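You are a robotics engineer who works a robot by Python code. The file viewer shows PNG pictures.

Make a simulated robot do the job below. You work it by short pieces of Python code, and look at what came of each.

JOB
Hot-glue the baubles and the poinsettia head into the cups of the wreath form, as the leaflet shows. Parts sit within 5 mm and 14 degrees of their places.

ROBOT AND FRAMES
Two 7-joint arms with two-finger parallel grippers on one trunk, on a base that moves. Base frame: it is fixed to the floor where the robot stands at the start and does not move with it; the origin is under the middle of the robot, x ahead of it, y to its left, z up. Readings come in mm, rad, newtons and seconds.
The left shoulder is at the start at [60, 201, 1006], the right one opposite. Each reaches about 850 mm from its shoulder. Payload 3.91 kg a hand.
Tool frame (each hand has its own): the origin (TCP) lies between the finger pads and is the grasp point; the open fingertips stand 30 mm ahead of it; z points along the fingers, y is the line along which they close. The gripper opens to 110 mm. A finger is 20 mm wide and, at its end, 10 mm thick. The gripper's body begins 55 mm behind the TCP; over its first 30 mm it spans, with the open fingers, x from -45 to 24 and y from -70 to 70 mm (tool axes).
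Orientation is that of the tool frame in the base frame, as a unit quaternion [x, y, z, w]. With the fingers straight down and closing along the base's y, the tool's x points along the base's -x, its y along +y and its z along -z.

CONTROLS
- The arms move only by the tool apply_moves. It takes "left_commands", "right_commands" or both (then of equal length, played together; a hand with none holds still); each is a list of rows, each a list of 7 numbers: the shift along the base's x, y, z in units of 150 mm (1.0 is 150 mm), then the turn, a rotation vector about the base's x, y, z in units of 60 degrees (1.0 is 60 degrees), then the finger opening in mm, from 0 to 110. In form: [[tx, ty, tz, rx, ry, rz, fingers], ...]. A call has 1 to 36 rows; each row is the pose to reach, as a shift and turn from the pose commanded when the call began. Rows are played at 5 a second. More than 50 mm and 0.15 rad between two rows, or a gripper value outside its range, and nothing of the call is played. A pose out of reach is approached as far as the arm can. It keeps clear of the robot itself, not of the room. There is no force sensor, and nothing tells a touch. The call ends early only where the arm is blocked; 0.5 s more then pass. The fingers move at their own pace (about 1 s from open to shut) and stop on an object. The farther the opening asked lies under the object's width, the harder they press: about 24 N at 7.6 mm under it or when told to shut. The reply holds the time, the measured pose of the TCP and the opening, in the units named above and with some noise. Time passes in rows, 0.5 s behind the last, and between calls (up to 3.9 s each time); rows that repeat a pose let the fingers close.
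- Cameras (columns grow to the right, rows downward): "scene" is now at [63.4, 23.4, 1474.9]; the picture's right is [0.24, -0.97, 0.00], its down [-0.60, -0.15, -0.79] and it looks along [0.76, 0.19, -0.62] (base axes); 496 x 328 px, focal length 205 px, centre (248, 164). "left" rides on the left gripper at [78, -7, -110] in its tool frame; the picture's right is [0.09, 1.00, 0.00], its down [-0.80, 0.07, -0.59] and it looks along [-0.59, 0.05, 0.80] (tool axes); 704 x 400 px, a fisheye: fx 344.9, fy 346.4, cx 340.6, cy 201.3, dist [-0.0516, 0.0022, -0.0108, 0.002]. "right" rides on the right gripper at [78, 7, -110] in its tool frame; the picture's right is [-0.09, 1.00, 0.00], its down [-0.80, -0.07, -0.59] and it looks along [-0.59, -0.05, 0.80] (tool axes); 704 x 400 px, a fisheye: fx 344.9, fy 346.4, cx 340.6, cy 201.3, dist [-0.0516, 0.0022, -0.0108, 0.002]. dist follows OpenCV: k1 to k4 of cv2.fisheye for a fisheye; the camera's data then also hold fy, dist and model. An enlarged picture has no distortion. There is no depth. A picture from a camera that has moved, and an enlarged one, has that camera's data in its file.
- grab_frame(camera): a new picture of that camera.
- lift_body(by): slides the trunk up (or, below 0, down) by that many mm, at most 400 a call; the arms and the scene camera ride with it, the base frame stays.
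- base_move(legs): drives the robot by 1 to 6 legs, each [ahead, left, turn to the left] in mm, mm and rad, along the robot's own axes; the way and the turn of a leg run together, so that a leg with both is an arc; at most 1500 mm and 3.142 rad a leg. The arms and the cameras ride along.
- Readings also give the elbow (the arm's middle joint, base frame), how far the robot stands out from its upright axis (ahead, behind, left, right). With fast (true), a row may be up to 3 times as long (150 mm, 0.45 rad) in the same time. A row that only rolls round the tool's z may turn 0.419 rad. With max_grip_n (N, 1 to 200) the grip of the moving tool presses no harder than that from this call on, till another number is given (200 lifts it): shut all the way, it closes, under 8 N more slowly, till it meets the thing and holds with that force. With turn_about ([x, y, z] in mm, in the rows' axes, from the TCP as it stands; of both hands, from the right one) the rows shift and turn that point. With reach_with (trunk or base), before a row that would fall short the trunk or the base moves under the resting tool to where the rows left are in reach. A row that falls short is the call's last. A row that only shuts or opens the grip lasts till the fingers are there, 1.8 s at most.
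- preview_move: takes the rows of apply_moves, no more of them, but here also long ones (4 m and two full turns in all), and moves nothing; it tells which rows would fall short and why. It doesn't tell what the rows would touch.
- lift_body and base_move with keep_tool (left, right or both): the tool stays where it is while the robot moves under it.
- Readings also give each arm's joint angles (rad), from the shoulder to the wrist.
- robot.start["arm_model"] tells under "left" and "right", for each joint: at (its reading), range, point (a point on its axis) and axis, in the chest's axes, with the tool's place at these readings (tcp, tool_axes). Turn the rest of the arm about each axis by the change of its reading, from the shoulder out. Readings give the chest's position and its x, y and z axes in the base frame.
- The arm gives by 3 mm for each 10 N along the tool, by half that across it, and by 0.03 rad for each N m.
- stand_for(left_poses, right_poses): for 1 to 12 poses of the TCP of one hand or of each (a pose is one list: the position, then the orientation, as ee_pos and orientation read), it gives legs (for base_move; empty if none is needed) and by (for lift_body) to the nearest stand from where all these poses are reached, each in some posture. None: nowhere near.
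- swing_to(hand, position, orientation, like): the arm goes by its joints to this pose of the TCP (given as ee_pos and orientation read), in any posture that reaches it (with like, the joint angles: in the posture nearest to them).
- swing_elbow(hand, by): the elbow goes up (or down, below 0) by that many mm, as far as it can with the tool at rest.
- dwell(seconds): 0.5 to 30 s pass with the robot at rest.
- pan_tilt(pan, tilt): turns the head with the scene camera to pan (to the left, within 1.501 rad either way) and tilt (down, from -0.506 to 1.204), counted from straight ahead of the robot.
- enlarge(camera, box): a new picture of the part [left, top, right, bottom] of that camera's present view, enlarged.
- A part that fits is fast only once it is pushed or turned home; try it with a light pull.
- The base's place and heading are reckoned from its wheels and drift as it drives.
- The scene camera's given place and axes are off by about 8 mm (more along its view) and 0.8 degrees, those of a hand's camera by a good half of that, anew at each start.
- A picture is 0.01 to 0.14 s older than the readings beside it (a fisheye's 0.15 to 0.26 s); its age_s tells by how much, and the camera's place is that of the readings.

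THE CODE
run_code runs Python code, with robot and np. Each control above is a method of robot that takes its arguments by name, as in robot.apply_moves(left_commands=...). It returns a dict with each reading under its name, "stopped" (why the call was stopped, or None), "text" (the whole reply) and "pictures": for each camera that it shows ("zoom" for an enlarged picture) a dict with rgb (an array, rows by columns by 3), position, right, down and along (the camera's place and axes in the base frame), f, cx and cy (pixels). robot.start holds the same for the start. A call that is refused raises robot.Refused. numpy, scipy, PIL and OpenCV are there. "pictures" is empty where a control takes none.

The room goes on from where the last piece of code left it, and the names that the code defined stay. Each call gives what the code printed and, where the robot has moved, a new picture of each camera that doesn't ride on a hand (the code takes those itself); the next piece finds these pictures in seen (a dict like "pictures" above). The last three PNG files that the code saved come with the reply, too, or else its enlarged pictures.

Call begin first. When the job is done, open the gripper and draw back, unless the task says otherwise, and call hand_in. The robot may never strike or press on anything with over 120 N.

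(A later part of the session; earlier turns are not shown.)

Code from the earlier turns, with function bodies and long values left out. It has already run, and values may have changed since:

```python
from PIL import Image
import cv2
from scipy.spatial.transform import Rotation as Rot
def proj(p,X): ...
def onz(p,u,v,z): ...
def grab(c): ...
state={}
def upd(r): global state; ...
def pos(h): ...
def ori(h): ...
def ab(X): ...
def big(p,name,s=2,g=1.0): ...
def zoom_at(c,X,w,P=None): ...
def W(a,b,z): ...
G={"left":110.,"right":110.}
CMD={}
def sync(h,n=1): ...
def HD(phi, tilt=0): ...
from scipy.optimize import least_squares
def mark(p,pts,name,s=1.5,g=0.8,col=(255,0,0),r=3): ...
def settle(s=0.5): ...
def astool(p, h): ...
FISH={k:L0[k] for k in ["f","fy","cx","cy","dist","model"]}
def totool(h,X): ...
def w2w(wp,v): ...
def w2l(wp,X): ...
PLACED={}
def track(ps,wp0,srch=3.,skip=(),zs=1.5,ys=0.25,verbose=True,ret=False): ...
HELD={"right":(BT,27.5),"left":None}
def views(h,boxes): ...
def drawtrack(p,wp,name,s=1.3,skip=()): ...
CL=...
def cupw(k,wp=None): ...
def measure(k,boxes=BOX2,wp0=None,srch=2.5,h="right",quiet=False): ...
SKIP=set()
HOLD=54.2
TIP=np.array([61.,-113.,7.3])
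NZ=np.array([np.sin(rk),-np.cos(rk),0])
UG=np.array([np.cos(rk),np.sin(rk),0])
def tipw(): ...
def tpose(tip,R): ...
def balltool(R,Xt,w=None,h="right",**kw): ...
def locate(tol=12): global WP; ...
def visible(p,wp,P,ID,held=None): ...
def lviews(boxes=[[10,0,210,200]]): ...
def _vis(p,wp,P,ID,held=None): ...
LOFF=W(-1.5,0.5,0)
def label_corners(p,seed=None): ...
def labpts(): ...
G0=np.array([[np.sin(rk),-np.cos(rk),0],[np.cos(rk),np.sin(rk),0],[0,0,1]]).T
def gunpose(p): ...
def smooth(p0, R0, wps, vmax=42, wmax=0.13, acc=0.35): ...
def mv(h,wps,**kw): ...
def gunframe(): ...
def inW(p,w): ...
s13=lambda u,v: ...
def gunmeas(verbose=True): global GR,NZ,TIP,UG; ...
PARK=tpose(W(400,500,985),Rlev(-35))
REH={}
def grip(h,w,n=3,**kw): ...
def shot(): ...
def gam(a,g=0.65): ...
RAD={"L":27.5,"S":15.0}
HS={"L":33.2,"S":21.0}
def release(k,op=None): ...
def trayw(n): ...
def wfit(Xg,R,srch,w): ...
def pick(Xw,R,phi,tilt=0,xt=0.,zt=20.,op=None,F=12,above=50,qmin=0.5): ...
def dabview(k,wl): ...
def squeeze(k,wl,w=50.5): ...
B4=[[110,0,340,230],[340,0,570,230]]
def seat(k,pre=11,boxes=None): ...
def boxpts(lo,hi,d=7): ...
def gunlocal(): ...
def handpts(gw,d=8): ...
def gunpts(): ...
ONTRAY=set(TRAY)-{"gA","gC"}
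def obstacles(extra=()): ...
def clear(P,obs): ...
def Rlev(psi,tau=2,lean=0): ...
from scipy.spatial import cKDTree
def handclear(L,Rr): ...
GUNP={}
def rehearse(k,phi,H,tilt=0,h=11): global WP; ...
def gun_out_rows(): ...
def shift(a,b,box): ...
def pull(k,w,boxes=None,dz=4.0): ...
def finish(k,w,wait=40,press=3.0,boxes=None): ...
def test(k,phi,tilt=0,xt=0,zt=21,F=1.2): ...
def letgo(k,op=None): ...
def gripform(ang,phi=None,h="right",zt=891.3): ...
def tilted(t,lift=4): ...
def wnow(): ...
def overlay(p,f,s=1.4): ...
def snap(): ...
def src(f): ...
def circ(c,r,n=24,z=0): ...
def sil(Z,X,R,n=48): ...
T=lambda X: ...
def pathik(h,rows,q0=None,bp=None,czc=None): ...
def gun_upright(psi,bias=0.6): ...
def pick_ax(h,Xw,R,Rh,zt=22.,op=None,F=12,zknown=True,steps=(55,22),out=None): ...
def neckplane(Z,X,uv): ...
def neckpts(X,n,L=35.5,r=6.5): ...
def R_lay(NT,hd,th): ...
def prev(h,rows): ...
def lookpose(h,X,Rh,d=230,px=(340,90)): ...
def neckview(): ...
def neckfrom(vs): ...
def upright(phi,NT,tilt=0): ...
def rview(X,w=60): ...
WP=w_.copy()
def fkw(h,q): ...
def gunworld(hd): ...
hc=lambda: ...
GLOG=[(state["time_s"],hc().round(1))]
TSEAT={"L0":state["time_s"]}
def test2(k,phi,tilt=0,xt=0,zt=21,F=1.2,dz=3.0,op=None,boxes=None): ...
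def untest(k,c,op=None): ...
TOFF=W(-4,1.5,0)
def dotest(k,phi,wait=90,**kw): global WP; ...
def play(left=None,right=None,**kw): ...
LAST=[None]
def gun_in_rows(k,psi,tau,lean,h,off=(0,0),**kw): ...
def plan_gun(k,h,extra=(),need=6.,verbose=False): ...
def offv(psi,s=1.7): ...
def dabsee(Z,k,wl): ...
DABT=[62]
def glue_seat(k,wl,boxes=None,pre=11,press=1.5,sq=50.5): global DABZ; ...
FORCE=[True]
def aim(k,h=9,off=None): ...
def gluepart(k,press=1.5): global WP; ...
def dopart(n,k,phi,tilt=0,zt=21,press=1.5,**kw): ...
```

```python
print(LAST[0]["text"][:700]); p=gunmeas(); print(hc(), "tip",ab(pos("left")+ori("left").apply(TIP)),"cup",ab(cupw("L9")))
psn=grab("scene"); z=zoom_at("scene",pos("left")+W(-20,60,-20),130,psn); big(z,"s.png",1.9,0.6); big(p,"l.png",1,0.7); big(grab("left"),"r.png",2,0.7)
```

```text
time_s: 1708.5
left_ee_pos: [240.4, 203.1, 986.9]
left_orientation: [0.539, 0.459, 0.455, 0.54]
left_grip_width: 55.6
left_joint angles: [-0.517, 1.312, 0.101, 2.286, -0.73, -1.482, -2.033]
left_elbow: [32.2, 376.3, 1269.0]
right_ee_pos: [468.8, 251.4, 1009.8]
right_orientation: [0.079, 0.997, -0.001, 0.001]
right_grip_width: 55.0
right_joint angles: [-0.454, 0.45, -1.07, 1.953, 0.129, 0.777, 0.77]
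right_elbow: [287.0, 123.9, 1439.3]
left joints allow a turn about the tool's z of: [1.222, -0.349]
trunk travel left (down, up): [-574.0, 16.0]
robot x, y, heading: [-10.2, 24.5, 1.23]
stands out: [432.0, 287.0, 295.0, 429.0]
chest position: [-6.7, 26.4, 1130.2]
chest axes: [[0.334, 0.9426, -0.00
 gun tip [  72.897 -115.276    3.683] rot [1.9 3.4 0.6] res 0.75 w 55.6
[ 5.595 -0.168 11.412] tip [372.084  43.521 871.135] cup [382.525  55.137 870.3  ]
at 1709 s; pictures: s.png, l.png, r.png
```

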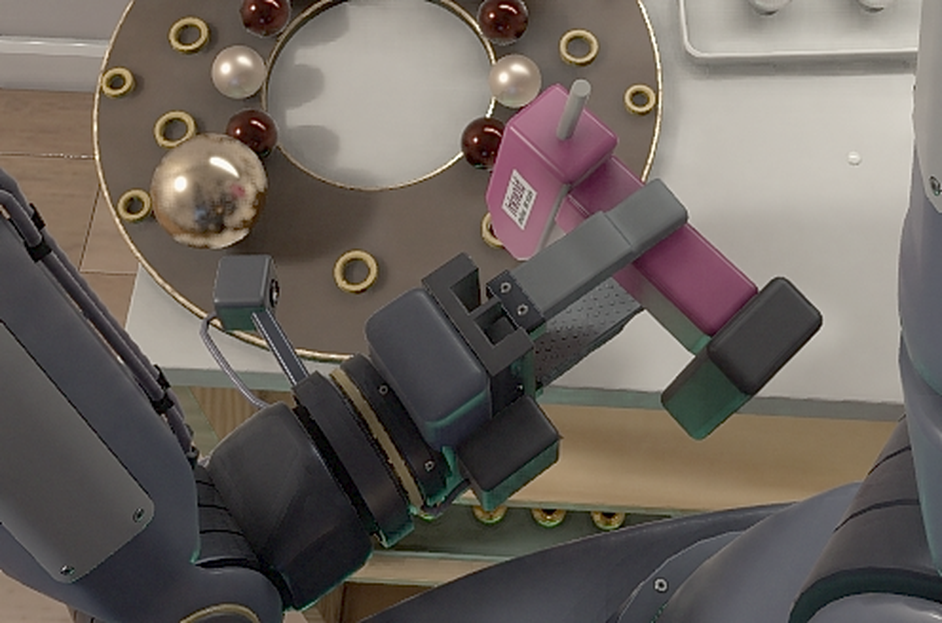

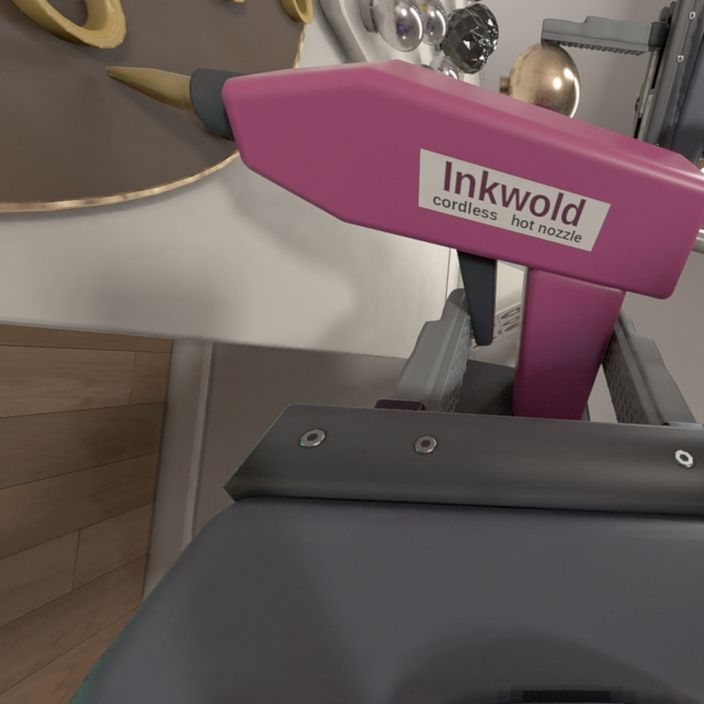

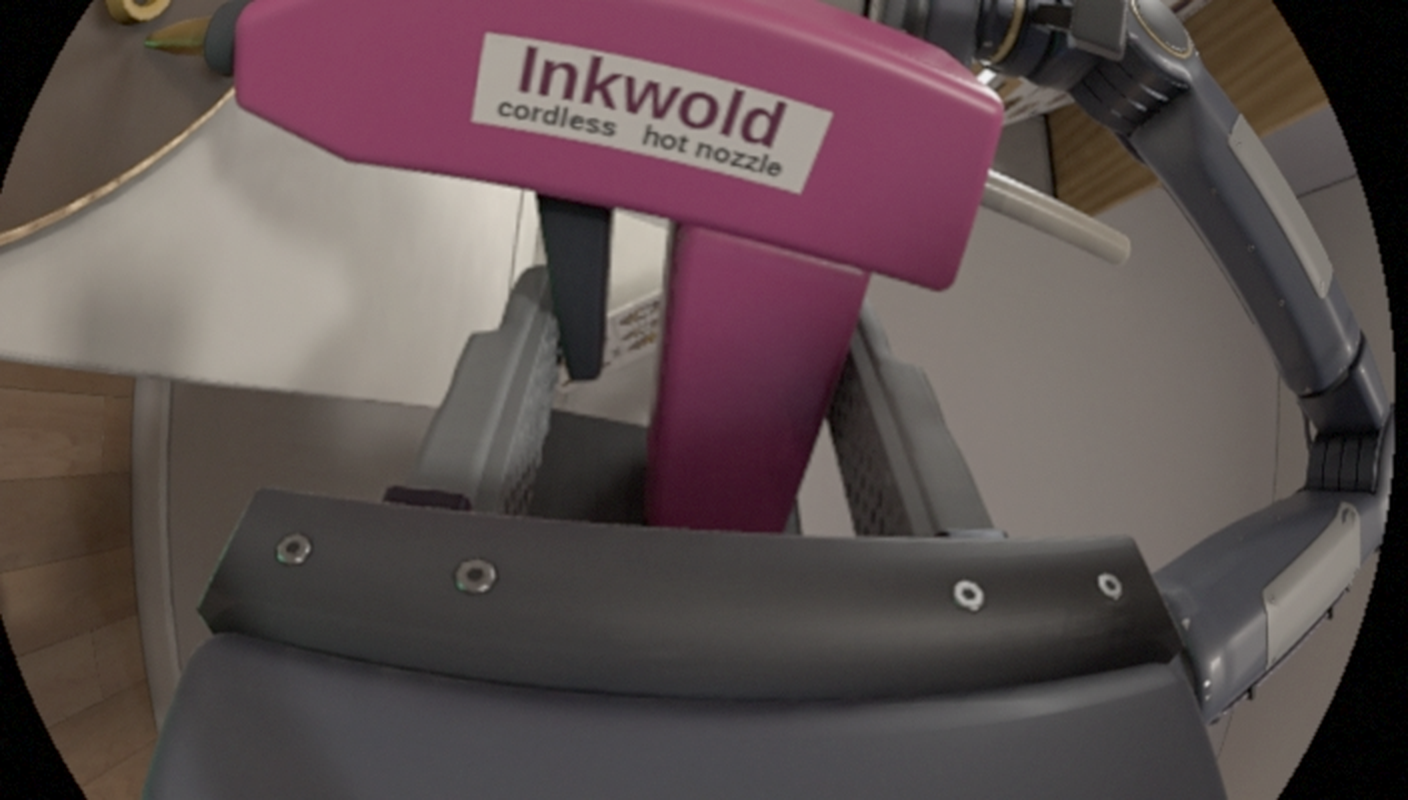

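```python
mv("left",[(CMD["left"][0]+[0,0,85],None)],vmax=15,acc=0.2); settle(); print(ab(pos("left")-CMD["left"][0])); gunmeas()
mv("left",[PARK],vmax=36,wmax=0.06,acc=0.25); settle(); gunmeas(); print(hc(),ab(pos("left")-CMD["left"][0]))
def plan_gun(k,h,extra=(),need=6.,verbose=False,mg=25):
    obs=obstacles(extra); Pg=gunpts(); tg=cupw(k)+[0,0,h]; out=[]
    for psi in (-40,-30,-50,-20,-60,-70):
        for tau in (0,3,6,9,12,15):
            for lean in (-8,-4,0,4,8,12,16,20):
                P_,R_=tpose(tg,Rlev(psi,tau,lean)); c=clear(R_.apply(Pg)+P_,obs)
                out.append((min(c,need)*10-tau*0.8-abs(lean)*0.3-abs(psi+40)*0.15,psi,tau,lean,round(float(c),1)))
    out.sort(reverse=True); bad=set()
    for o in out[:200]:
        if (o[1],o[2]) in bad: continue
        t=prev("left",gun_in_rows(k,*o[1:4],h-mg,vmax=90,wmax=0.25,acc=1))
        if verbose: print(o,t[:120])
        if t.startswith("every"): return o[1:]
        bad.add((o[1],o[2]))
    raise RuntimeError("no gun pose")
print(plan_gun("L9",9,verbose=True))
```

```text
LAG left [1.497 0.41  5.241]
[1.573 0.345 5.141]
 gun tip [  77.668 -113.234    2.834] rot [2.  4.  2.7] res 0.77 w 55.5
LAG left [1.903 0.447 6.058]
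 gun tip [  78.1   -113.054    2.861] rot [1.6 4.9 2.8] res 0.76 w 55.5
[ 6.607 -0.601 11.936] [1.967 0.523 6.158]
(60.0, -40, 0, 0, 9.3) left hand would fall short: row 7 (row 7: the arm would meet the robot's body; short by 29.0 mm and 0.0 rad; the last po
(58.5, -30, 0, 0, 9.3) left hand would fall short: row 7 (row 7: the arm would meet the robot's body; short by 30.0 mm and 0.0 rad; the last po
(58.5, -50, 0, 0, 9.3) every row is in reach
(-50, 0, 0, 9.3)
at 1717 s; pictures: scene, 1931_zoom.png, 1934_zoom.png
```

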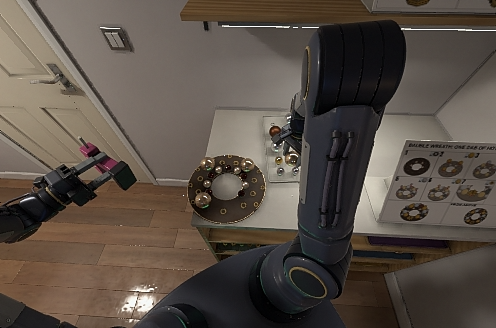

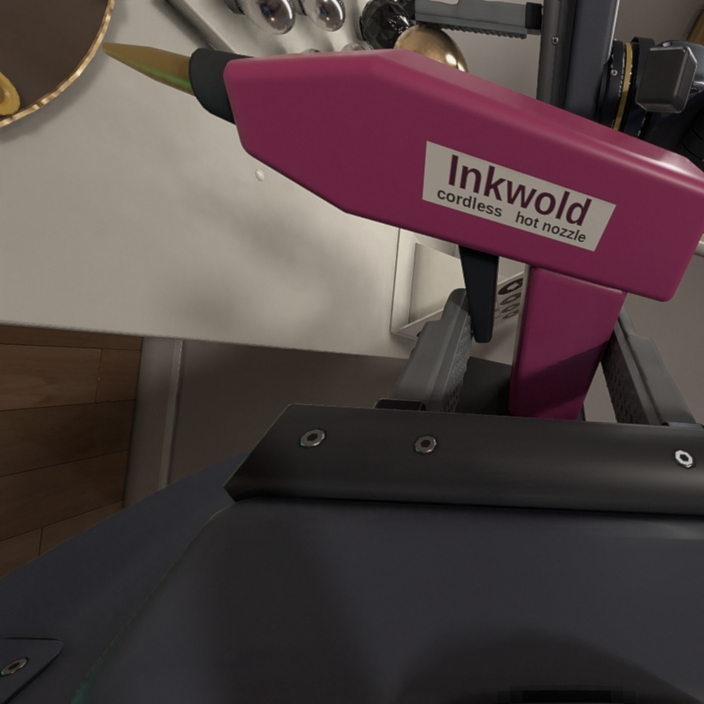

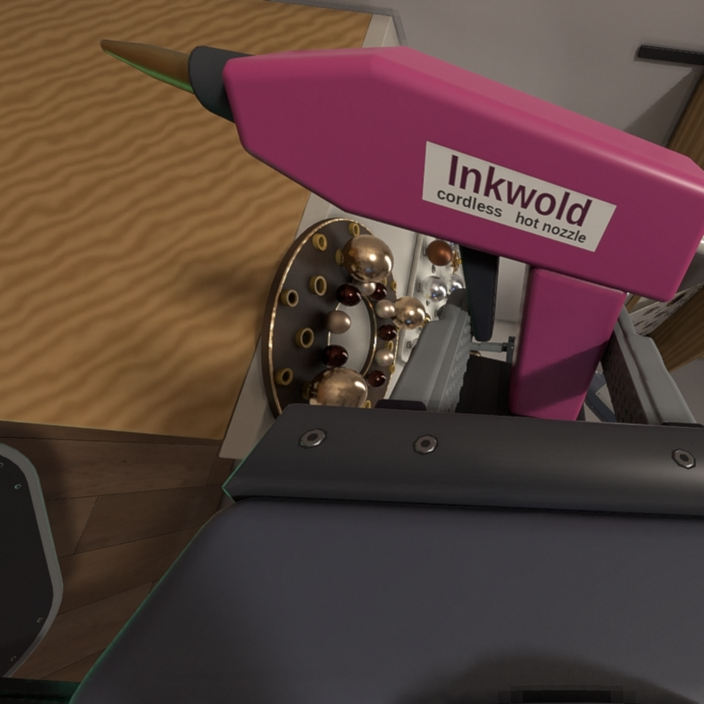

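```python
CMD["left"][0]=CMD["left"][0]+W(2.2,0.3,5.3)
def plan_gun(k,h,extra=(),need=6.,verbose=False):
    obs=obstacles(extra); Pg=gunpts(); tg=cupw(k)+[0,0,h]; out=[]
    for psi in (-40,-30,-50,-20,-60,-70):
        for tau in (0,3,6,9,12,15):
            for lean in (-8,-4,0,4,8,12,16,20):
                P_,R_=tpose(tg,Rlev(psi,tau,lean)); c=clear(R_.apply(Pg)+P_,obs)
                out.append((min(c,need)*10-tau*0.8-abs(lean)*0.3-abs(psi+40)*0.15,psi,tau,lean,round(float(c),1)))
    out.sort(reverse=True); bad=set()
    for o in out[:200]:
        if (o[1],o[2]) in bad: continue
        rows=gun_in_rows(k,*o[1:4],h-8,vmax=90,wmax=0.25,acc=1); rows=rows+[(rows[-1][0]+W(-22,-12,0),rows[-1][1])]
        t=prev("left",rows)
        if verbose: print(o,t[:120])
        if t.startswith("every"): return o[1:]
        bad.add((o[1],o[2]))
    raise RuntimeError("no gun pose")
print(plan_gun("L9",9,verbose=True))
for k in ["L1","L4","L7","L5","L2","L8"]: print(k,plan_gun(k,9,extra=["L9"]))
```

```text
(60.0, -40, 0, 0, 9.3) left hand would fall short: row 6, 7 (row 6: the arm would meet the robot's body; short by 18.0 mm and 0.0 rad; the last
(58.5, -30, 0, 0, 9.3) left hand would fall short: row 6, 7 (row 6: the arm would meet the robot's body; short by 20.0 mm and 0.0 rad; the last
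(58.5, -50, 0, 0, 9.3) left hand would fall short: row 7 (row 7: the arm would meet the robot's body; short by 19.0 mm and 0.0 rad; the last po
(57.6, -40, 3, 0, 9.2) left hand would fall short: row 6, 7 (row 6: the arm would meet the robot's body; short by 8.0 mm and 0.0 rad; the last 
(57.0, -20, 0, 0, 9.3) left hand would fall short: row 7, 8 (row 7: the arm would meet the robot's body; short by 19.0 mm and 0.0 rad; the last
(57.0, -60, 0, 0, 9.3) every row is in reach
(-60, 0, 0, 9.3)
L1 (-40, 0, 0, 8.7)
L4 (-40, 0, 4, 8.3)
L7 (-30, 3, 0, 8.4)
L5 (-40, 0, 0, 9.3)
L2 (-40, 0, 12, 9.7)
L8 (-50, 0, 0, 9.3)
at 1717 s; pictures: scene
```

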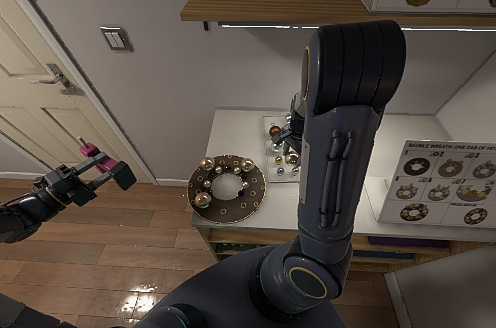

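```python
def aim(k,h=9,off=None):
    psi,tau,lean,_=GUNP[k]; off=offv(psi) if off is None else off
    rows=gun_in_rows(k,psi,tau,lean,h+28,off,wmax=0.07,acc=0.25); off=W(off[0],off[1],0)
    c=handclear(rows,[tuple(CMD["right"])]); assert c>25,c
    play(left=rows); settle()
    for it in range(6):
        gunmeas(it==0); ps=lviews([[20,0,190,170]]); wl,obs,fr,n,rms=track(ps,np.r_[WP[:3]+ab(LOFF),WP[3]-0.25],srch=4,zs=2,ret=True,verbose=False,skip=SKIP)
        e=CMD["left"][0]+ps[0]["Rm"].apply(TIP)-cupw(k,wl)-off; print(" tip-cup",ab(e),"wl",wl,n,round(fr,2),round(rms,2),"lag",ab(pos("left")-CMD["left"][0]).round(1))
        if n<30 or fr<0.4 or np.hypot(*e[:2])>12 or abs(wl[2]-870)>3.2: drawtrack(ps[0],wl,"err.png"); raise RuntimeError("aim lost")
        if np.hypot(*e[:2])<0.9 and abs(e[2]-h)<2: break
        mv("left",[(CMD["left"][0]-e+[0,0,h],None)],vmax=10,acc=0.25); settle()
    return ps[0],wl
rehearse("L9",-49.5,33.2); gluepart("L9")
```

```text
in hand [-0.045 -0.02  21.801] 0.97
  part-cup [  0.307   1.217 116.997] wp [463.444 128.091 871.202   1.916] n 340 frac 0.93 rms 1.09
 gun plan (-60, 0, 0, 11.3)
 gun tip [  78.975 -112.697    3.808] rot [1.4 4.7 3.2] res 0.71 w 55.5
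 tip-cup [-0.293  1.197 37.586] wl [463.623 126.385 869.851   1.584] 169 0.97 1.06 lag [0.8 0.7 0.1]
 tip-cup [-0.317 -1.584  8.829] wl [464.279 127.257 870.037   1.449] 135 0.94 1.02 lag [-0.5 -0.8 -0.1]
 tip-cup [ 0.064 -0.121  8.301] wl [464.55  127.655 870.998   1.416] 141 0.95 1.22 lag [ 0.1 -0.4  0.7]
 rows 14 11 hand clearance 42
 dab seen (0.0, None) (np.float64(0.12702933637140415), array([0.4, 1.2])) w 51.9
  part-cup [-0.283 -0.452 44.333] wp [463.834 128.357 871.069   1.822] n 109 frac 0.91 rms 1.16
  part-cup [ 0.163  0.442 33.409] wp [463.537 127.956 869.36    1.888] n 73 frac 0.91 rms 0.99
 squeeze 1.0 s; seated 5.3 s after its end lag [0.143 0.746 2.33 ] gun w 54.9
track [463.372 128.999 870.427   1.8  ] n 399/428 rms 1.03
 placed L9 free [ 0.026 -0.023 33.252] at seat z [ 0.036 -0.037 33.2  ] 0.83
 gun tip [  84.506 -108.943    1.936] rot [2.3 5.1 6.6] res 0.78 w 54.9
[ 5.803 -1.599 13.001]
at 1740 s; pictures: scene, dab.png, r.png
```

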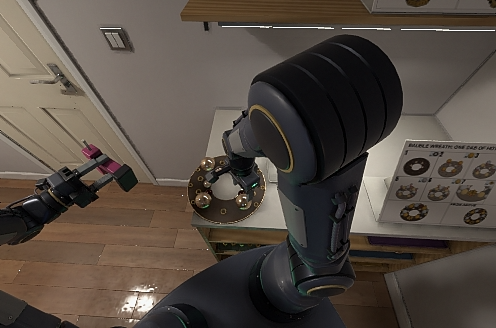

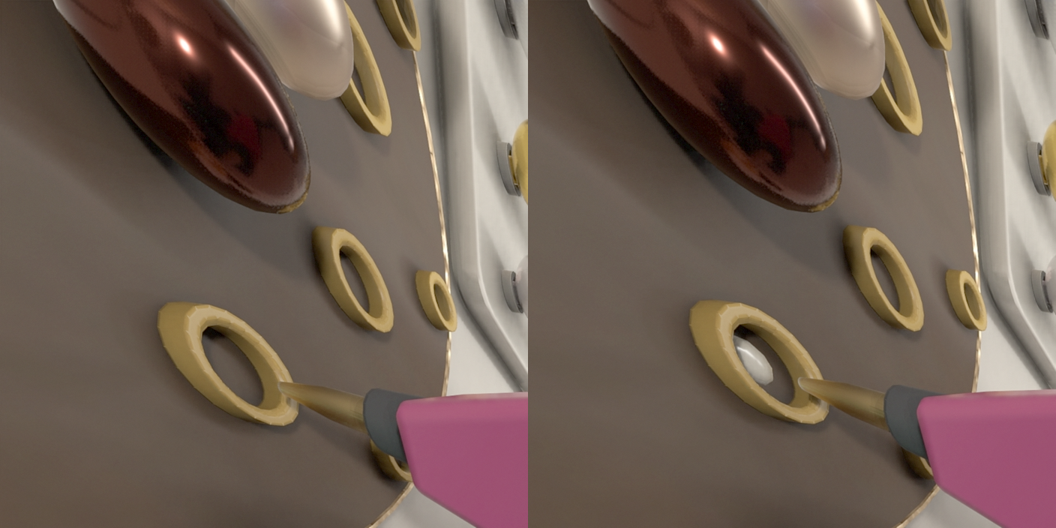

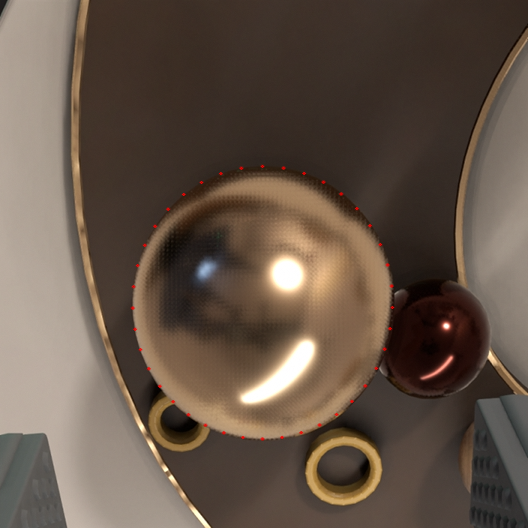

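```python
FORCE[0]=False
mv("right",[(W(470,-120,1060),HD(5.4))])
def handpts2(gw,d=6):
    g=gw/2; t=np.linspace(0,6.283,24,endpoint=False)
    P=[boxpts([-24,-72,-100],[24,72,-55],d),boxpts([-48,-30,-135],[24,30,-55],d)]
    for z in range(-100,-300,-12): P.append(np.stack([52*np.cos(t),52*np.sin(t),np.full(24,z)],-1))
    return np.vstack(P)
def RGRIP(psi): return Rot.from_matrix(gunworld(psi+90)@(Rot.from_euler("z",9.5,degrees=True).as_matrix()@G0).T)
for spot,psi in (((705,170),-45),((712,176),-45),((700,172),-50)):
    for ex in ([],["L4","L2","L1","L5"],["L4","L2","L1","L5","S1","S2","S3","S4"]):
        obs=obstacles(ex); Ru=gun_upright(psi,1.0); zs=985.3-Ru.apply(TIP)[2]; Rg=RGRIP(psi)
        print(spot,psi,len(ex),"zs %.1f"%zs,[round(clear(R.apply(H)+W(*spot,z),obs),1) for H in (handpts(66),handpts2(66)) for R,z in ((Ru,zs),(Rg,940))])
    print(prev("left",smooth(*CMD["left"],[(W(560,330,1050),Rlev(psi)),(W(*spot,1020),Rlev(psi)),(W(*spot,1005),Ru),(W(*spot,zs),Ru),(W(spot[0]+8,spot[1]-8,940),Rg)],vmax=80,wmax=0.25,acc=1))[:200])
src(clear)
```

```text
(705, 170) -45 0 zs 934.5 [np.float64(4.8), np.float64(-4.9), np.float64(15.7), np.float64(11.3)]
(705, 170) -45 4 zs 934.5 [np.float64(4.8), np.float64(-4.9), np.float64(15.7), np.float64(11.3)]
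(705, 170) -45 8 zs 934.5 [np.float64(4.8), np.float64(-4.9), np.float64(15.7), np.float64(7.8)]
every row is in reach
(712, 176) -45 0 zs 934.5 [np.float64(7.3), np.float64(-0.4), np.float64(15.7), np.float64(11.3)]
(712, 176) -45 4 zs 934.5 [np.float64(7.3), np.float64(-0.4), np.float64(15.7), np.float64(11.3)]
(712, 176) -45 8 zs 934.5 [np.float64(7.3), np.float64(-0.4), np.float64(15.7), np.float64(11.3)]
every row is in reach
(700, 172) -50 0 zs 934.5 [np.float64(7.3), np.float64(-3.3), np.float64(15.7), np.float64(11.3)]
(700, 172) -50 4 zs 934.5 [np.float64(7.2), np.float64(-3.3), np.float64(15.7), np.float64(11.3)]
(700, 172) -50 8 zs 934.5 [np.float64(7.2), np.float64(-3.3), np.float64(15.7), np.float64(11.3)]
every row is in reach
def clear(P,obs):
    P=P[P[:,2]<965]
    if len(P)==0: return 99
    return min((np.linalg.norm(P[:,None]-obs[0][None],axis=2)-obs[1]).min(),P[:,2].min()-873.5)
at 1743 s; pictures: scene
```

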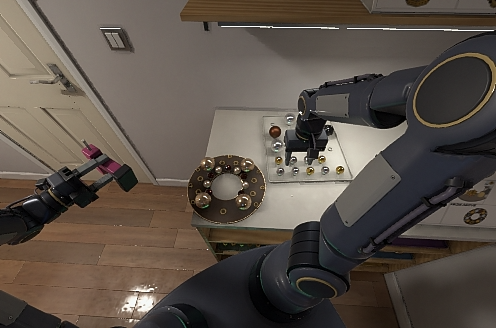

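```python
def gun_down(spot,psi,via=True):
    Ru=gun_upright(psi,1.0)
    rows=smooth(*CMD["left"],[(W(560,330,1060),Rlev(psi)),(W(*spot,1030),Rlev(psi))],vmax=30,wmax=0.05,acc=0.2); rows+=smooth(*rows[-1],[(W(*spot,1012),Ru)],wmax=0.06,acc=0.2)
    obs=obstacles(); Pg=gunpts(); c=min(clear(r[1].apply(Pg)+r[0],obs) for r in rows); c2=handclear(rows,[tuple(CMD["right"])]); print(" clear %.1f %.0f"%(c,c2)); assert c>8 and c2>40
    play(left=rows); settle(); gunmeas(); stand(spot,psi)
def stand(spot,psi,ztip=985.3):
    Ru=gun_upright(psi,1.0); zs=ztip-Ru.apply(TIP)[2]
    mv("left",[(W(*spot,zs+6),Ru)],vmax=12,acc=0.25); settle(); gunmeas(); zs=ztip-Ru.apply(TIP)[2]
    mv("left",[(W(*spot,zs-1.0),Ru)],vmax=1.6); settle(); gunmeas(); print(" lag",ab(pos("left")-CMD["left"][0]).round(1),hc())
    for g_ in (57.5,61,65,70): grip("left",g_,2)
    settle(); p=gunmeas(); print(hc(),"up",ab(CMD["left"][1].apply(UG)).round(3),"tip",ab(tipw())); return p
def gun_reseat(tg=(-3,0.3,4)):
    n=ab(CMD["left"][1].apply(NZ)); hd=np.degrees(np.arctan2(n[1],n[0]))+1.5; Rg=RGRIP(hd-90); Xh=CMD["left"][0]+CMD["left"][1].apply(hc()); print(" heading",hd,"turn",np.degrees((Rg*CMD["left"][1].inv()).magnitude()))
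    mv("left",[(Xh-Rg.apply([hc()[0],0,hc()[2]]),Rg)],vmax=4,wmax=0.03); settle(); gunmeas()
    for it in range(3):
        e=hc()-tg; print(" hc",hc())
        if abs(e[0])<0.8 and abs(e[1])<1.2 and abs(e[2])<2: break
        assert np.linalg.norm(e)<20; mv("left",[(CMD["left"][0]+Rg.apply(e),Rg)],vmax=4); settle(); gunmeas(False)
def gun_close():
    for g_ in (64,60.6,57.4,54.2): grip("left",g_,2)
    settle(); gunmeas(); print(hc())
def gun_up(psi):
    c=CMD["left"][0]; mv("left",[(c+[0,0,6],None)],vmax=2.5); mv("left",[(np.r_[c[:2],1012],None)],vmax=14,acc=0.25)
    mv("left",[(np.r_[c[:2],1030],Rlev(psi))],wmax=0.06,acc=0.2)
    mv("left",[(W(560,330,1060),Rlev(psi)),PARK],vmax=30,wmax=0.05,acc=0.2); settle(); gunmeas(); print(hc(),state["left_joint angles"]); GLOG.append((state["time_s"],hc().round(1)))
gun_down((712,176),-45)
psn=grab("scene"); z=zoom_at("scene",pos("left")+W(-60,40,0),110,psn); big(z,"s.png",1.7,0.7)
```

```text
clear 50.5 226
 gun tip [  85.323 -108.25     3.318] rot [2.6 3.5 7. ] res 0.78 w 55.3
 gun tip [  85.403 -108.196    3.785] rot [2.7 3.  7.1] res 0.79 w 55.3
 gun tip [  85.232 -108.25     3.716] rot [2.6 3.2 7. ] res 0.80 w 55.6
 lag [-0.3  1.3  0.8] [ 5.503 -1.478 12.782]
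 gun tip [  84.233 -106.942    1.739] rot [2.7 4.1 6.8] res 0.79 w 70.0
[ 5.016  0.078 12.247] up [ 0.041 -0.051  0.998] tip [810.41  255.338 983.784]
at 1763 s; pictures: scene, s.png
```

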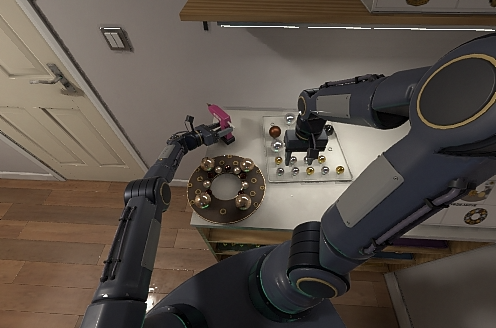

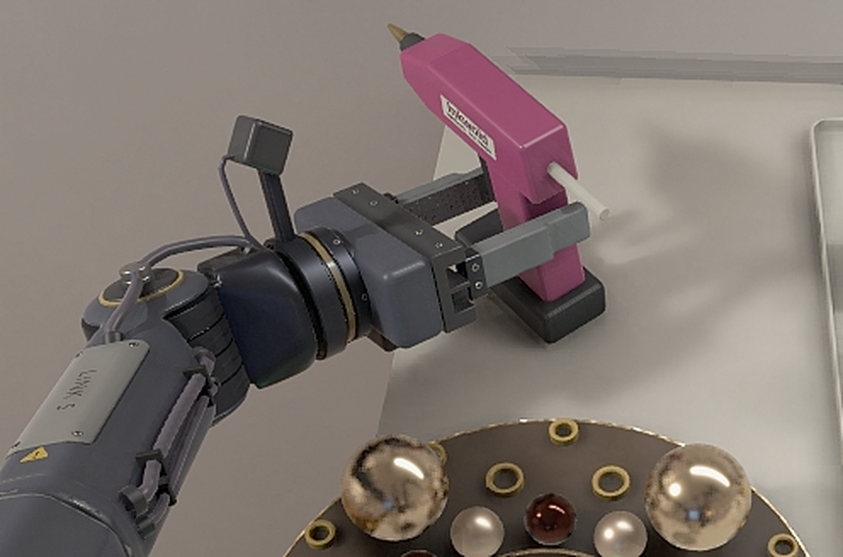

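```python
gun_reseat(); print(ab(CMD["left"][0])); gun_close()
psn=grab("scene"); z=zoom_at("scene",pos("left")+W(-60,40,0),110,psn); big(z,"s.png",1.7,0.7)
gun_up(-45)
dotest("L9",-49.5)
```

```text
heading 47.55908367141909 turn 9.248258080902215
 gun tip [  90.187 -103.066   16.252] rot [ 0.6 -3.  10.1] res 0.93 w 70.0
 hc [ 4.577 -0.589 13.29 ]
 hc [-2.862  0.523  3.708]
[720.539 170.726 938.649]
 gun tip [  84.485 -105.413    1.326] rot [ 3.  -2.5 10.2] res 0.86 w 55.7
[-1.328 -3.091  3.679]
 gun tip [  85.251 -105.153    0.963] rot [ 3.1 -2.4 10.5] res 0.85 w 55.5
[-1.162 -3.346  3.676] [0.211, 0.653, -0.29, 1.808, -1.672, -1.429, -1.011]
  centring [ 0.21  0.5  21.03] 0.9
  centring [-1.27 -0.75 21.74] 0.86
  centring [ 0.3   0.32 21.15] 0.84
  centring [-0.61  0.25 22.17] 0.85
  open     ball in tool [-0.5  -0.92 21.95]  ball-cup [ 0.37 -0.4  32.21]  tcp above form 54.16  form [463.43 128.17 871.     1.88] n 72 w 61.5
  closed   ball in tool [ 0.95 -0.07 20.94]  ball-cup [-0.24  0.9  33.32]  tcp above form 54.26  form [463.78 128.54 870.9    1.89] n 71 w 55.6
  up 1.5   ball in tool [ 0.92 -0.06 20.95]  ball-cup [-0.27  0.72 35.4 ]  tcp above form 56.35  form [463.81 128.66 870.32   1.85] n 74 w 55.6
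  up 3.0   ball in tool [ 0.97 -0.07 20.88]  ball-cup [-0.14  0.77 36.25]  tcp above form 57.13  form [463.71 128.6  871.03   1.83] n 78 w 55.6
at 1855 s; pictures: scene, s.png, pull.png
```

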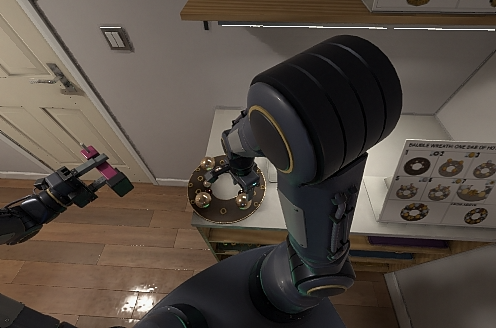

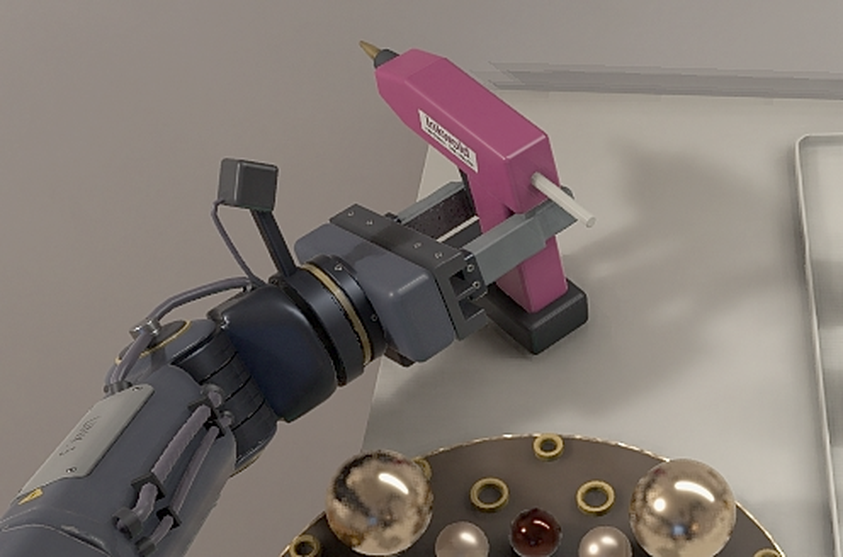

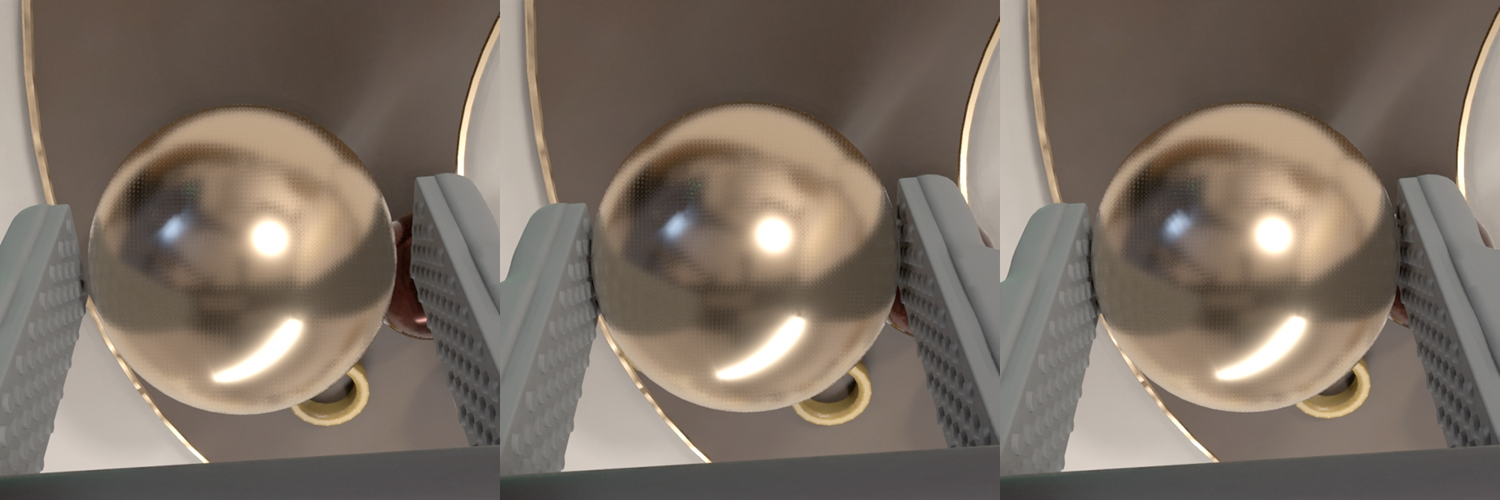

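```python
def redo(k,phi,tilt=0,zt=21,op=None,press=1.5):
    R=RAD[k[0]]; Xw=w2w(WP,PLACED[k][0]); PLACED.pop(k)
    pick(Xw,R,phi,tilt=tilt,zt=zt,op=op or 2*R+8); rehearse(k,phi,HS[k[0]],tilt=tilt); FORCE[0]=True
    try: gluepart(k,press)
    finally: FORCE[0]=False
redo("L9",-49.5)
```

```text
hover [382.902  54.591 903.705] [382.953  54.523 903.5  ] 0.85
 at [382.173  55.242 903.832] [ 0.92  -0.093 -0.002] 0.91
 held [ 1.491 -0.001 20.467] 0.99 55.0 55.0
 in hand [ 1.447 -0.004 20.53 ] 1.0
  part-cup [ -0.009   0.274 118.891] wp [463.635 128.298 870.581   1.862] n 343 frac 0.93 rms 1.10
 gun plan (-70, 0, 0, 10.9)
 gun tip [  81.161 -108.177    1.473] rot [ 2.8 -2.3  7.5] res 0.88 w 55.9
 tip-cup [-5.361 -1.728 35.591] wl [463.931 127.741 868.33    1.491] 98 0.97 0.87 lag [ 0.8 -0.6  2.2]
 tip-cup [-9.276 -7.379  0.788] wl [463.732 128.528 868.821   1.543] 104 0.96 1.11 lag [ 0.8 -0.   1.1]
 tip-cup [-1.562  1.153  8.771] wl [465.271 127.691 868.889   1.643] 117 0.94 1.02 lag [-0.4  1.2  0.6]
 tip-cup [-0.075 -0.368  8.362] wl [465.943 127.4   869.66    1.441] 122 0.96 1.18 lag [-1.  -0.6  0.6]
 rows 13 11 hand clearance 85
 dab seen (np.float64(0.11458915595304639), array([0.4, 1.5])) (np.float64(0.15128524515909864), array([-0.6, -0.6])) w 53.1
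  part-cup [-0.184  0.053 44.228] wp [463.882 128.13  870.552   1.805] n 96 frac 0.89 rms 1.12
  part-cup [ 0.242  0.075 31.675] wp [463.449 128.31  870.578   1.957] n 75 frac 0.96 rms 1.05
 squeeze 1.0 s; seated 5.5 s after its end lag [0.553 0.261 0.719] gun w 55.8
track [463.943 128.185 870.881   1.876] n 393/426 rms 1.07
 placed L9 free [-0.55   0.05  34.718] at seat z [-0.258 -0.373 33.2  ] 0.78
 gun tip [  80.964 -108.878    1.962] rot [ 2.8 -2.5  6.9] res 0.87 w 55.8
[ 1.177 -1.786  4.136]
at 1888 s; pictures: scene, dab.png, r.png
```

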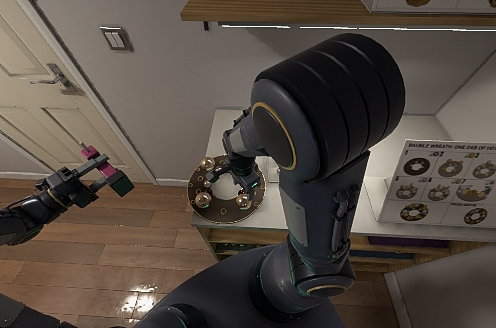

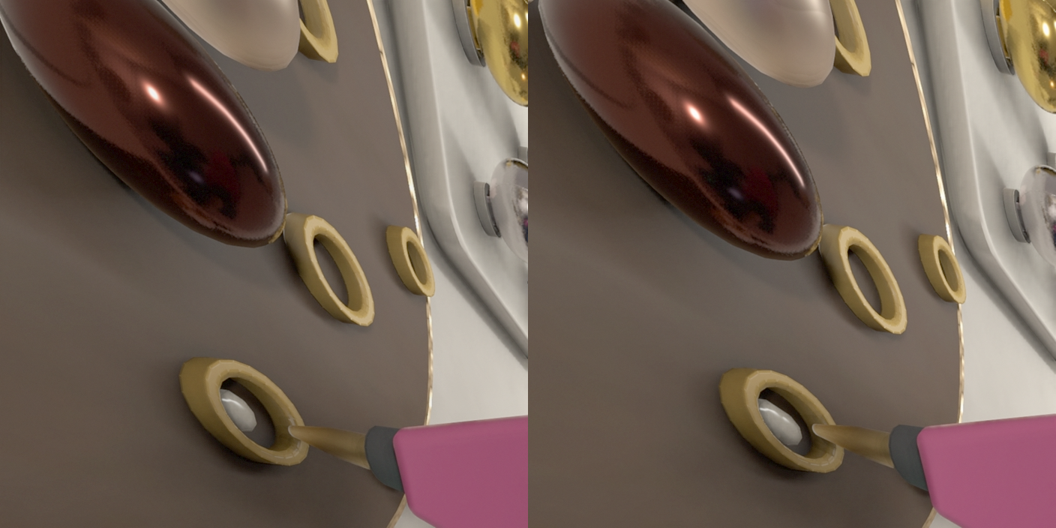

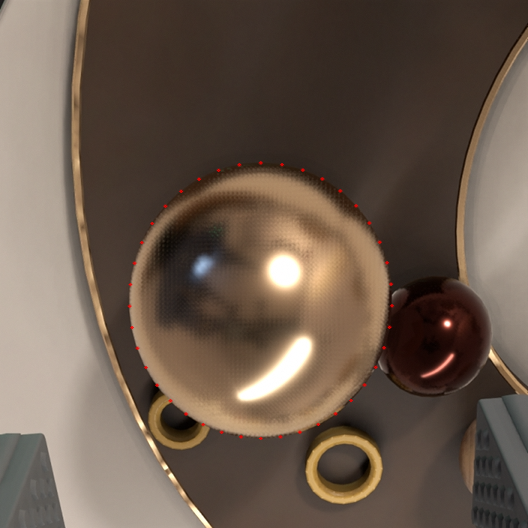

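```python
def test2(k,phi,tilt=0,xt=0,zt=21,F=1.2,dz=3.0,op=None,boxes=None,yoff=0.,tol=0.2):
    boxes=boxes or B4; R=RAD[k[0]]; op=op or 2*R+7; Rh=HD(phi,tilt); want=np.array([xt,0,zt]); HELD["right"]=None; keep=PLACED[k]; PLACED[k]=(keep[0],-R); Xw=w2w(WP,keep[0])
    try:
        top=Xw-Rh.apply(want); rows=smooth(*CMD["right"],[(np.r_[CMD["right"][0][:2],max(1010,CMD["right"][0][2])],None),(np.r_[top[:2],1010],Rh),(top+[0,0,45],None)])
        play(right=[(p,r,op) for p,r in rows]); settle()
        for d_ in (12,0):
            w=track(views("right",boxes),WP,srch=3,verbose=False,skip=SKIP); top=w2w(w,keep[0])-Rh.apply(want); mv("right",[(top+[0,0,d_],None)],vmax=15); settle()
        ys=[]
        for it in range(12):
            X,q,Z=balltool(R,want); ey=X[1]+0.07-yoff; ys.append(round(ey,2))
            if abs(ey)<tol: break
            mv("right",[(CMD["right"][0]+Rh.apply([0,ey*(0.7 if abs(ey)>0.8 else 0.5),0]),None)]); settle()
        print("  centring",np.array(ys),round(q,2))
        HELD["right"]=(X,R); log=[]
        def st(tag,w0):
            ps=views("right",boxes); b=max([track(ps,w0-[0,0,z,0],srch=1.5,zs=3,verbose=False,ret=True,skip=SKIP) for z in (0,1.5)],key=lambda r:r[3]); w=b[0]; Xb,q,Z=balltool(R,HELD["right"][0])
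            l=w2l(w,CMD["right"][0]+ps[0]["Rm"].apply(Xb))-CL[k]; print("  %-8s ball in tool %s  ball-cup %s  tcp above form %.2f  form %s n %d w %.1f"%(tag,Xb.round(2),l.round(2),CMD["right"][0][2]-w[2],w.round(2),b[3],state["right_grip_width"])); log.append((tag,ps,Z)); return w,Z
        w,Z0=st("open",w)
        grip("right",2*R-10,5,max_grip_n=F); settle(1.5); w,Z1=st("closed",w); c=CMD["right"][0].copy(); Zs=[Z0,Z1]
        for z in np.atleast_1d(dz):
            mv("right",[(c+[0,0,z],None)],vmax=1); settle(1); w,Z2=st("up %.1f"%z,w)
        Zs.append(Z2); Image.fromarray(np.hstack([gam(Z["rgb"]) for Z in Zs])).resize((1500,500)).save("pull.png"); TLOG[k]=log
    finally: PLACED[k]=keep
    return c,w,st
TLOG={}
dotest("L9",-49.5)
```

```text
centring [-0.45 -0.73 -0.52 -0.52 -0.65  0.68  0.67 -0.35 -0.05] 0.86
  open     ball in tool [ 0.2  -0.1  20.52]  ball-cup [-0.56  0.1  33.49]  tcp above form 54.02  form [463.66 127.96 870.61   1.95] n 72 w 62.2
  closed   ball in tool [ 0.51  0.01 20.24]  ball-cup [-0.59  0.12 33.31]  tcp above form 53.55  form [463.55 128.28 871.08   1.94] n 76 w 55.2
  up 1.5   ball in tool [ 0.54 -0.04 20.28]  ball-cup [-0.53  0.08 33.9 ]  tcp above form 54.18  form [463.51 128.2  871.95   1.84] n 74 w 55.3
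  up 3.0   ball in tool [ 0.56 -0.07 20.44]  ball-cup [-0.5   0.13 34.44]  tcp above form 54.88  form [463.24 128.43 872.75   2.03] n 77 w 55.2
at 2003 s; pictures: scene, pull.png
```

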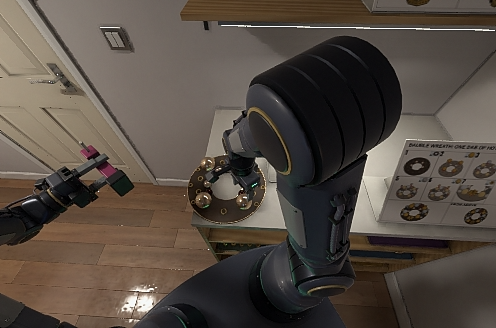

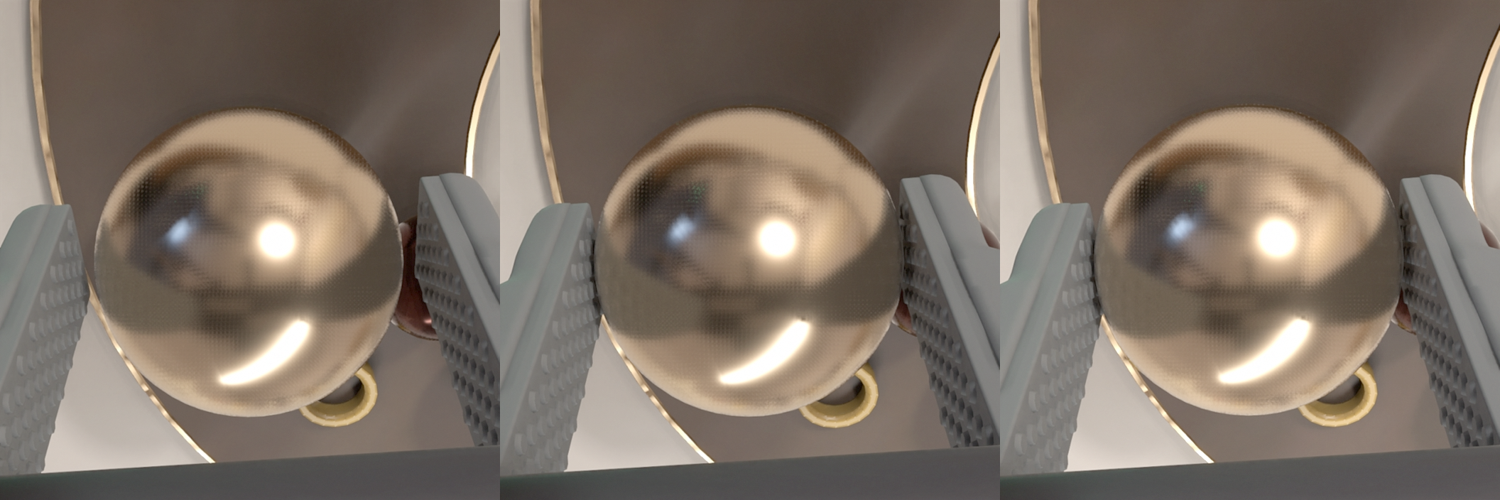

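```python
def lshot():
    P=astool(dict(rgb=None,**FISH),"left"); c=totool("left",W(WP[0],WP[1],880)); u,v=proj(P,c); w=130; l,t=int(np.clip(u-w/2-8,0,704-w)),int(np.clip(v-w/2,0,400-w))
    return lviews([[l,t,l+w,t+w]])[0]
def lrise(A,B,k,dbg=None):
    g=lambda p:cv2.GaussianBlur(cv2.cvtColor(gam(p["rgb"]),cv2.COLOR_RGB2GRAY),(0,0),1.0); a,b=g(A),g(B); wl=np.r_[WP[:2]+ab(LOFF)[:2],870.3,WP[3]-0.25]; c0=W(wl[0],wl[1],870.3); u=cupw(k,wl)-c0; u[2]=0; rk_=np.linalg.norm(u); u/=rk_
    hsv=cv2.cvtColor(cv2.GaussianBlur(A["rgb"],(0,0),1),cv2.COLOR_RGB2HSV); out=[]; pts=[]
    Xs=[cupw(n,wl)+[0,0,2] for n in CL if n not in PLACED]+circ(c0+[0,0,-2.5],150.,36)
    o=A["position"]; obsC,obsR=obstacles(); gp=(CMD["left"][1].apply(gunpts())+CMD["left"][0]); gp=np.array([proj(A,x) for x in gp[::2] if (x-o)@A["along"]>15]); Tg=cKDTree(gp)
    for X in Xs:
        uv=proj(A,X); d=X-o; D=np.linalg.norm(d); d/=D; s=(obsC-o)@d; miss=np.linalg.norm(obsC-o-s[:,None]*d,axis=1)-obsR
        if not(20<uv[0]<684 and 20<uv[1]<684) or np.any((s<D)&(miss<4)) or Tg.query(uv)[0]<45: continue
        J=proj(A,X+[0,0,1.])-uv; x,y=int(uv[0]),int(uv[1]); pa=a[y-14:y+15,x-14:x+15].astype(float); pb=b[y-14:y+15,x-14:x+15].astype(float)
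        m=(pa+pb)/2; gy,gx=np.gradient(m); gj=(gx*J[0]+gy*J[1]).ravel(); M=np.c_[gj,np.ones(gj.size),(m-m.mean()).ravel()]
        # search the shift along the picture of "up"
        ss=np.arange(-0.6,2.41,0.05); er=[]
        for s_ in ss:
            q=cv2.getRectSubPix(b.astype(np.float32),(29,29),(x+s_*J[0]/2,y+s_*J[1]/2)); p_=cv2.getRectSubPix(a.astype(np.float32),(29,29),(x-s_*J[0]/2,y-s_*J[1]/2)); er.append(1-np.corrcoef(p_.ravel(),q.ravel())[0,1])
        i=int(np.argmin(er)); lev=(150+(X-c0)@u)/(150+rk_)
        if er[i]<0.03 and np.sqrt((gj**2).mean())>6: out.append((lev,ss[i])); pts.append(X)
    out=np.array(out)
    if dbg: mark(A,pts,dbg,1,0.7,r=10)
    if len(out)<2: return np.nan,out
    s=least_squares(lambda x:out[:,0]*x[0]-out[:,1],[0.],loss="soft_l1",f_scale=0.08).x[0]; return s,out
def test3(k,phi,wait=90,dzs=(0.8,1.5,2.2),**kw):
    global WP
    while state["time_s"]-TSEAT.get(k,0)<wait-12: settle(min(30,max(1,wait-(state["time_s"]-TSEAT[k]))))
    c,w,st=test2(k,phi,dz=[0.0],**kw); A=lshot(); ok=False
    for z in dzs:
        mv("right",[(c+[0,0,z],None)],vmax=0.5); settle(1); B=lshot(); s,out=lrise(A,B,k,"l.png"); print("  hand +%.1f: form rose %.2f at the cup (%d spots)"%(z,s,len(out)),out.round(2).tolist() if len(out)<4 or kw.get("v") else "")
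        if s>0.3: ok=True; break
    keep=PLACED[k]; PLACED[k]=(keep[0],-abs(keep[1])); st("up %.1f"%z,w); PLACED[k]=keep; TLOG[k]=(A,B)
    untest(k,c,kw.get("op")); WP=np.r_[w[:2],870.3,w[3]]; print(k,"FAST" if ok else "LOOSE?"); return ok
test3("L9",-49.5)
print(lrise(*TLOG["L9"],"L9")[1].round(2).tolist())
```

```text
centring [-0.04] 0.88
  open     ball in tool [-0.61 -0.24 21.8 ]  ball-cup [-0.02 -0.86 32.2 ]  tcp above form 54.00  form [462.95 127.4  870.83   1.94] n 73 w 62.1
  closed   ball in tool [ 0.27 -0.07 20.52]  ball-cup [-0.07  0.25 33.45]  tcp above form 53.97  form [462.62 127.04 870.87   1.94] n 73 w 55.6
  up 0.0   ball in tool [ 0.25 -0.06 20.53]  ball-cup [-0.06  0.25 33.41]  tcp above form 53.94  form [462.62 127.04 870.89   1.94] n 75 w 55.6
  hand +0.8: form rose 0.00 at the cup (11 spots) 
  hand +1.5: form rose 0.00 at the cup (11 spots) 
  hand +2.2: form rose 0.09 at the cup (11 spots) 
  up 2.2   ball in tool [ 0.32 -0.08 20.46]  ball-cup [-0.89  0.12 35.01]  tcp above form 55.47  form [463.4  127.27 871.57   1.94] n 75 w 55.6
L9 LOOSE?
[[0.42, 0.05], [0.24, 0.0], [0.52, 0.0], [0.25, 0.0], [0.4, 0.05], [0.4, 0.05], [0.12, 0.05], [0.19, 0.05], [0.27, 0.05], [0.36, 0.05], [0.45, 0.0]]
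at 2024 s; pictures: scene, pull.png, l.png
```

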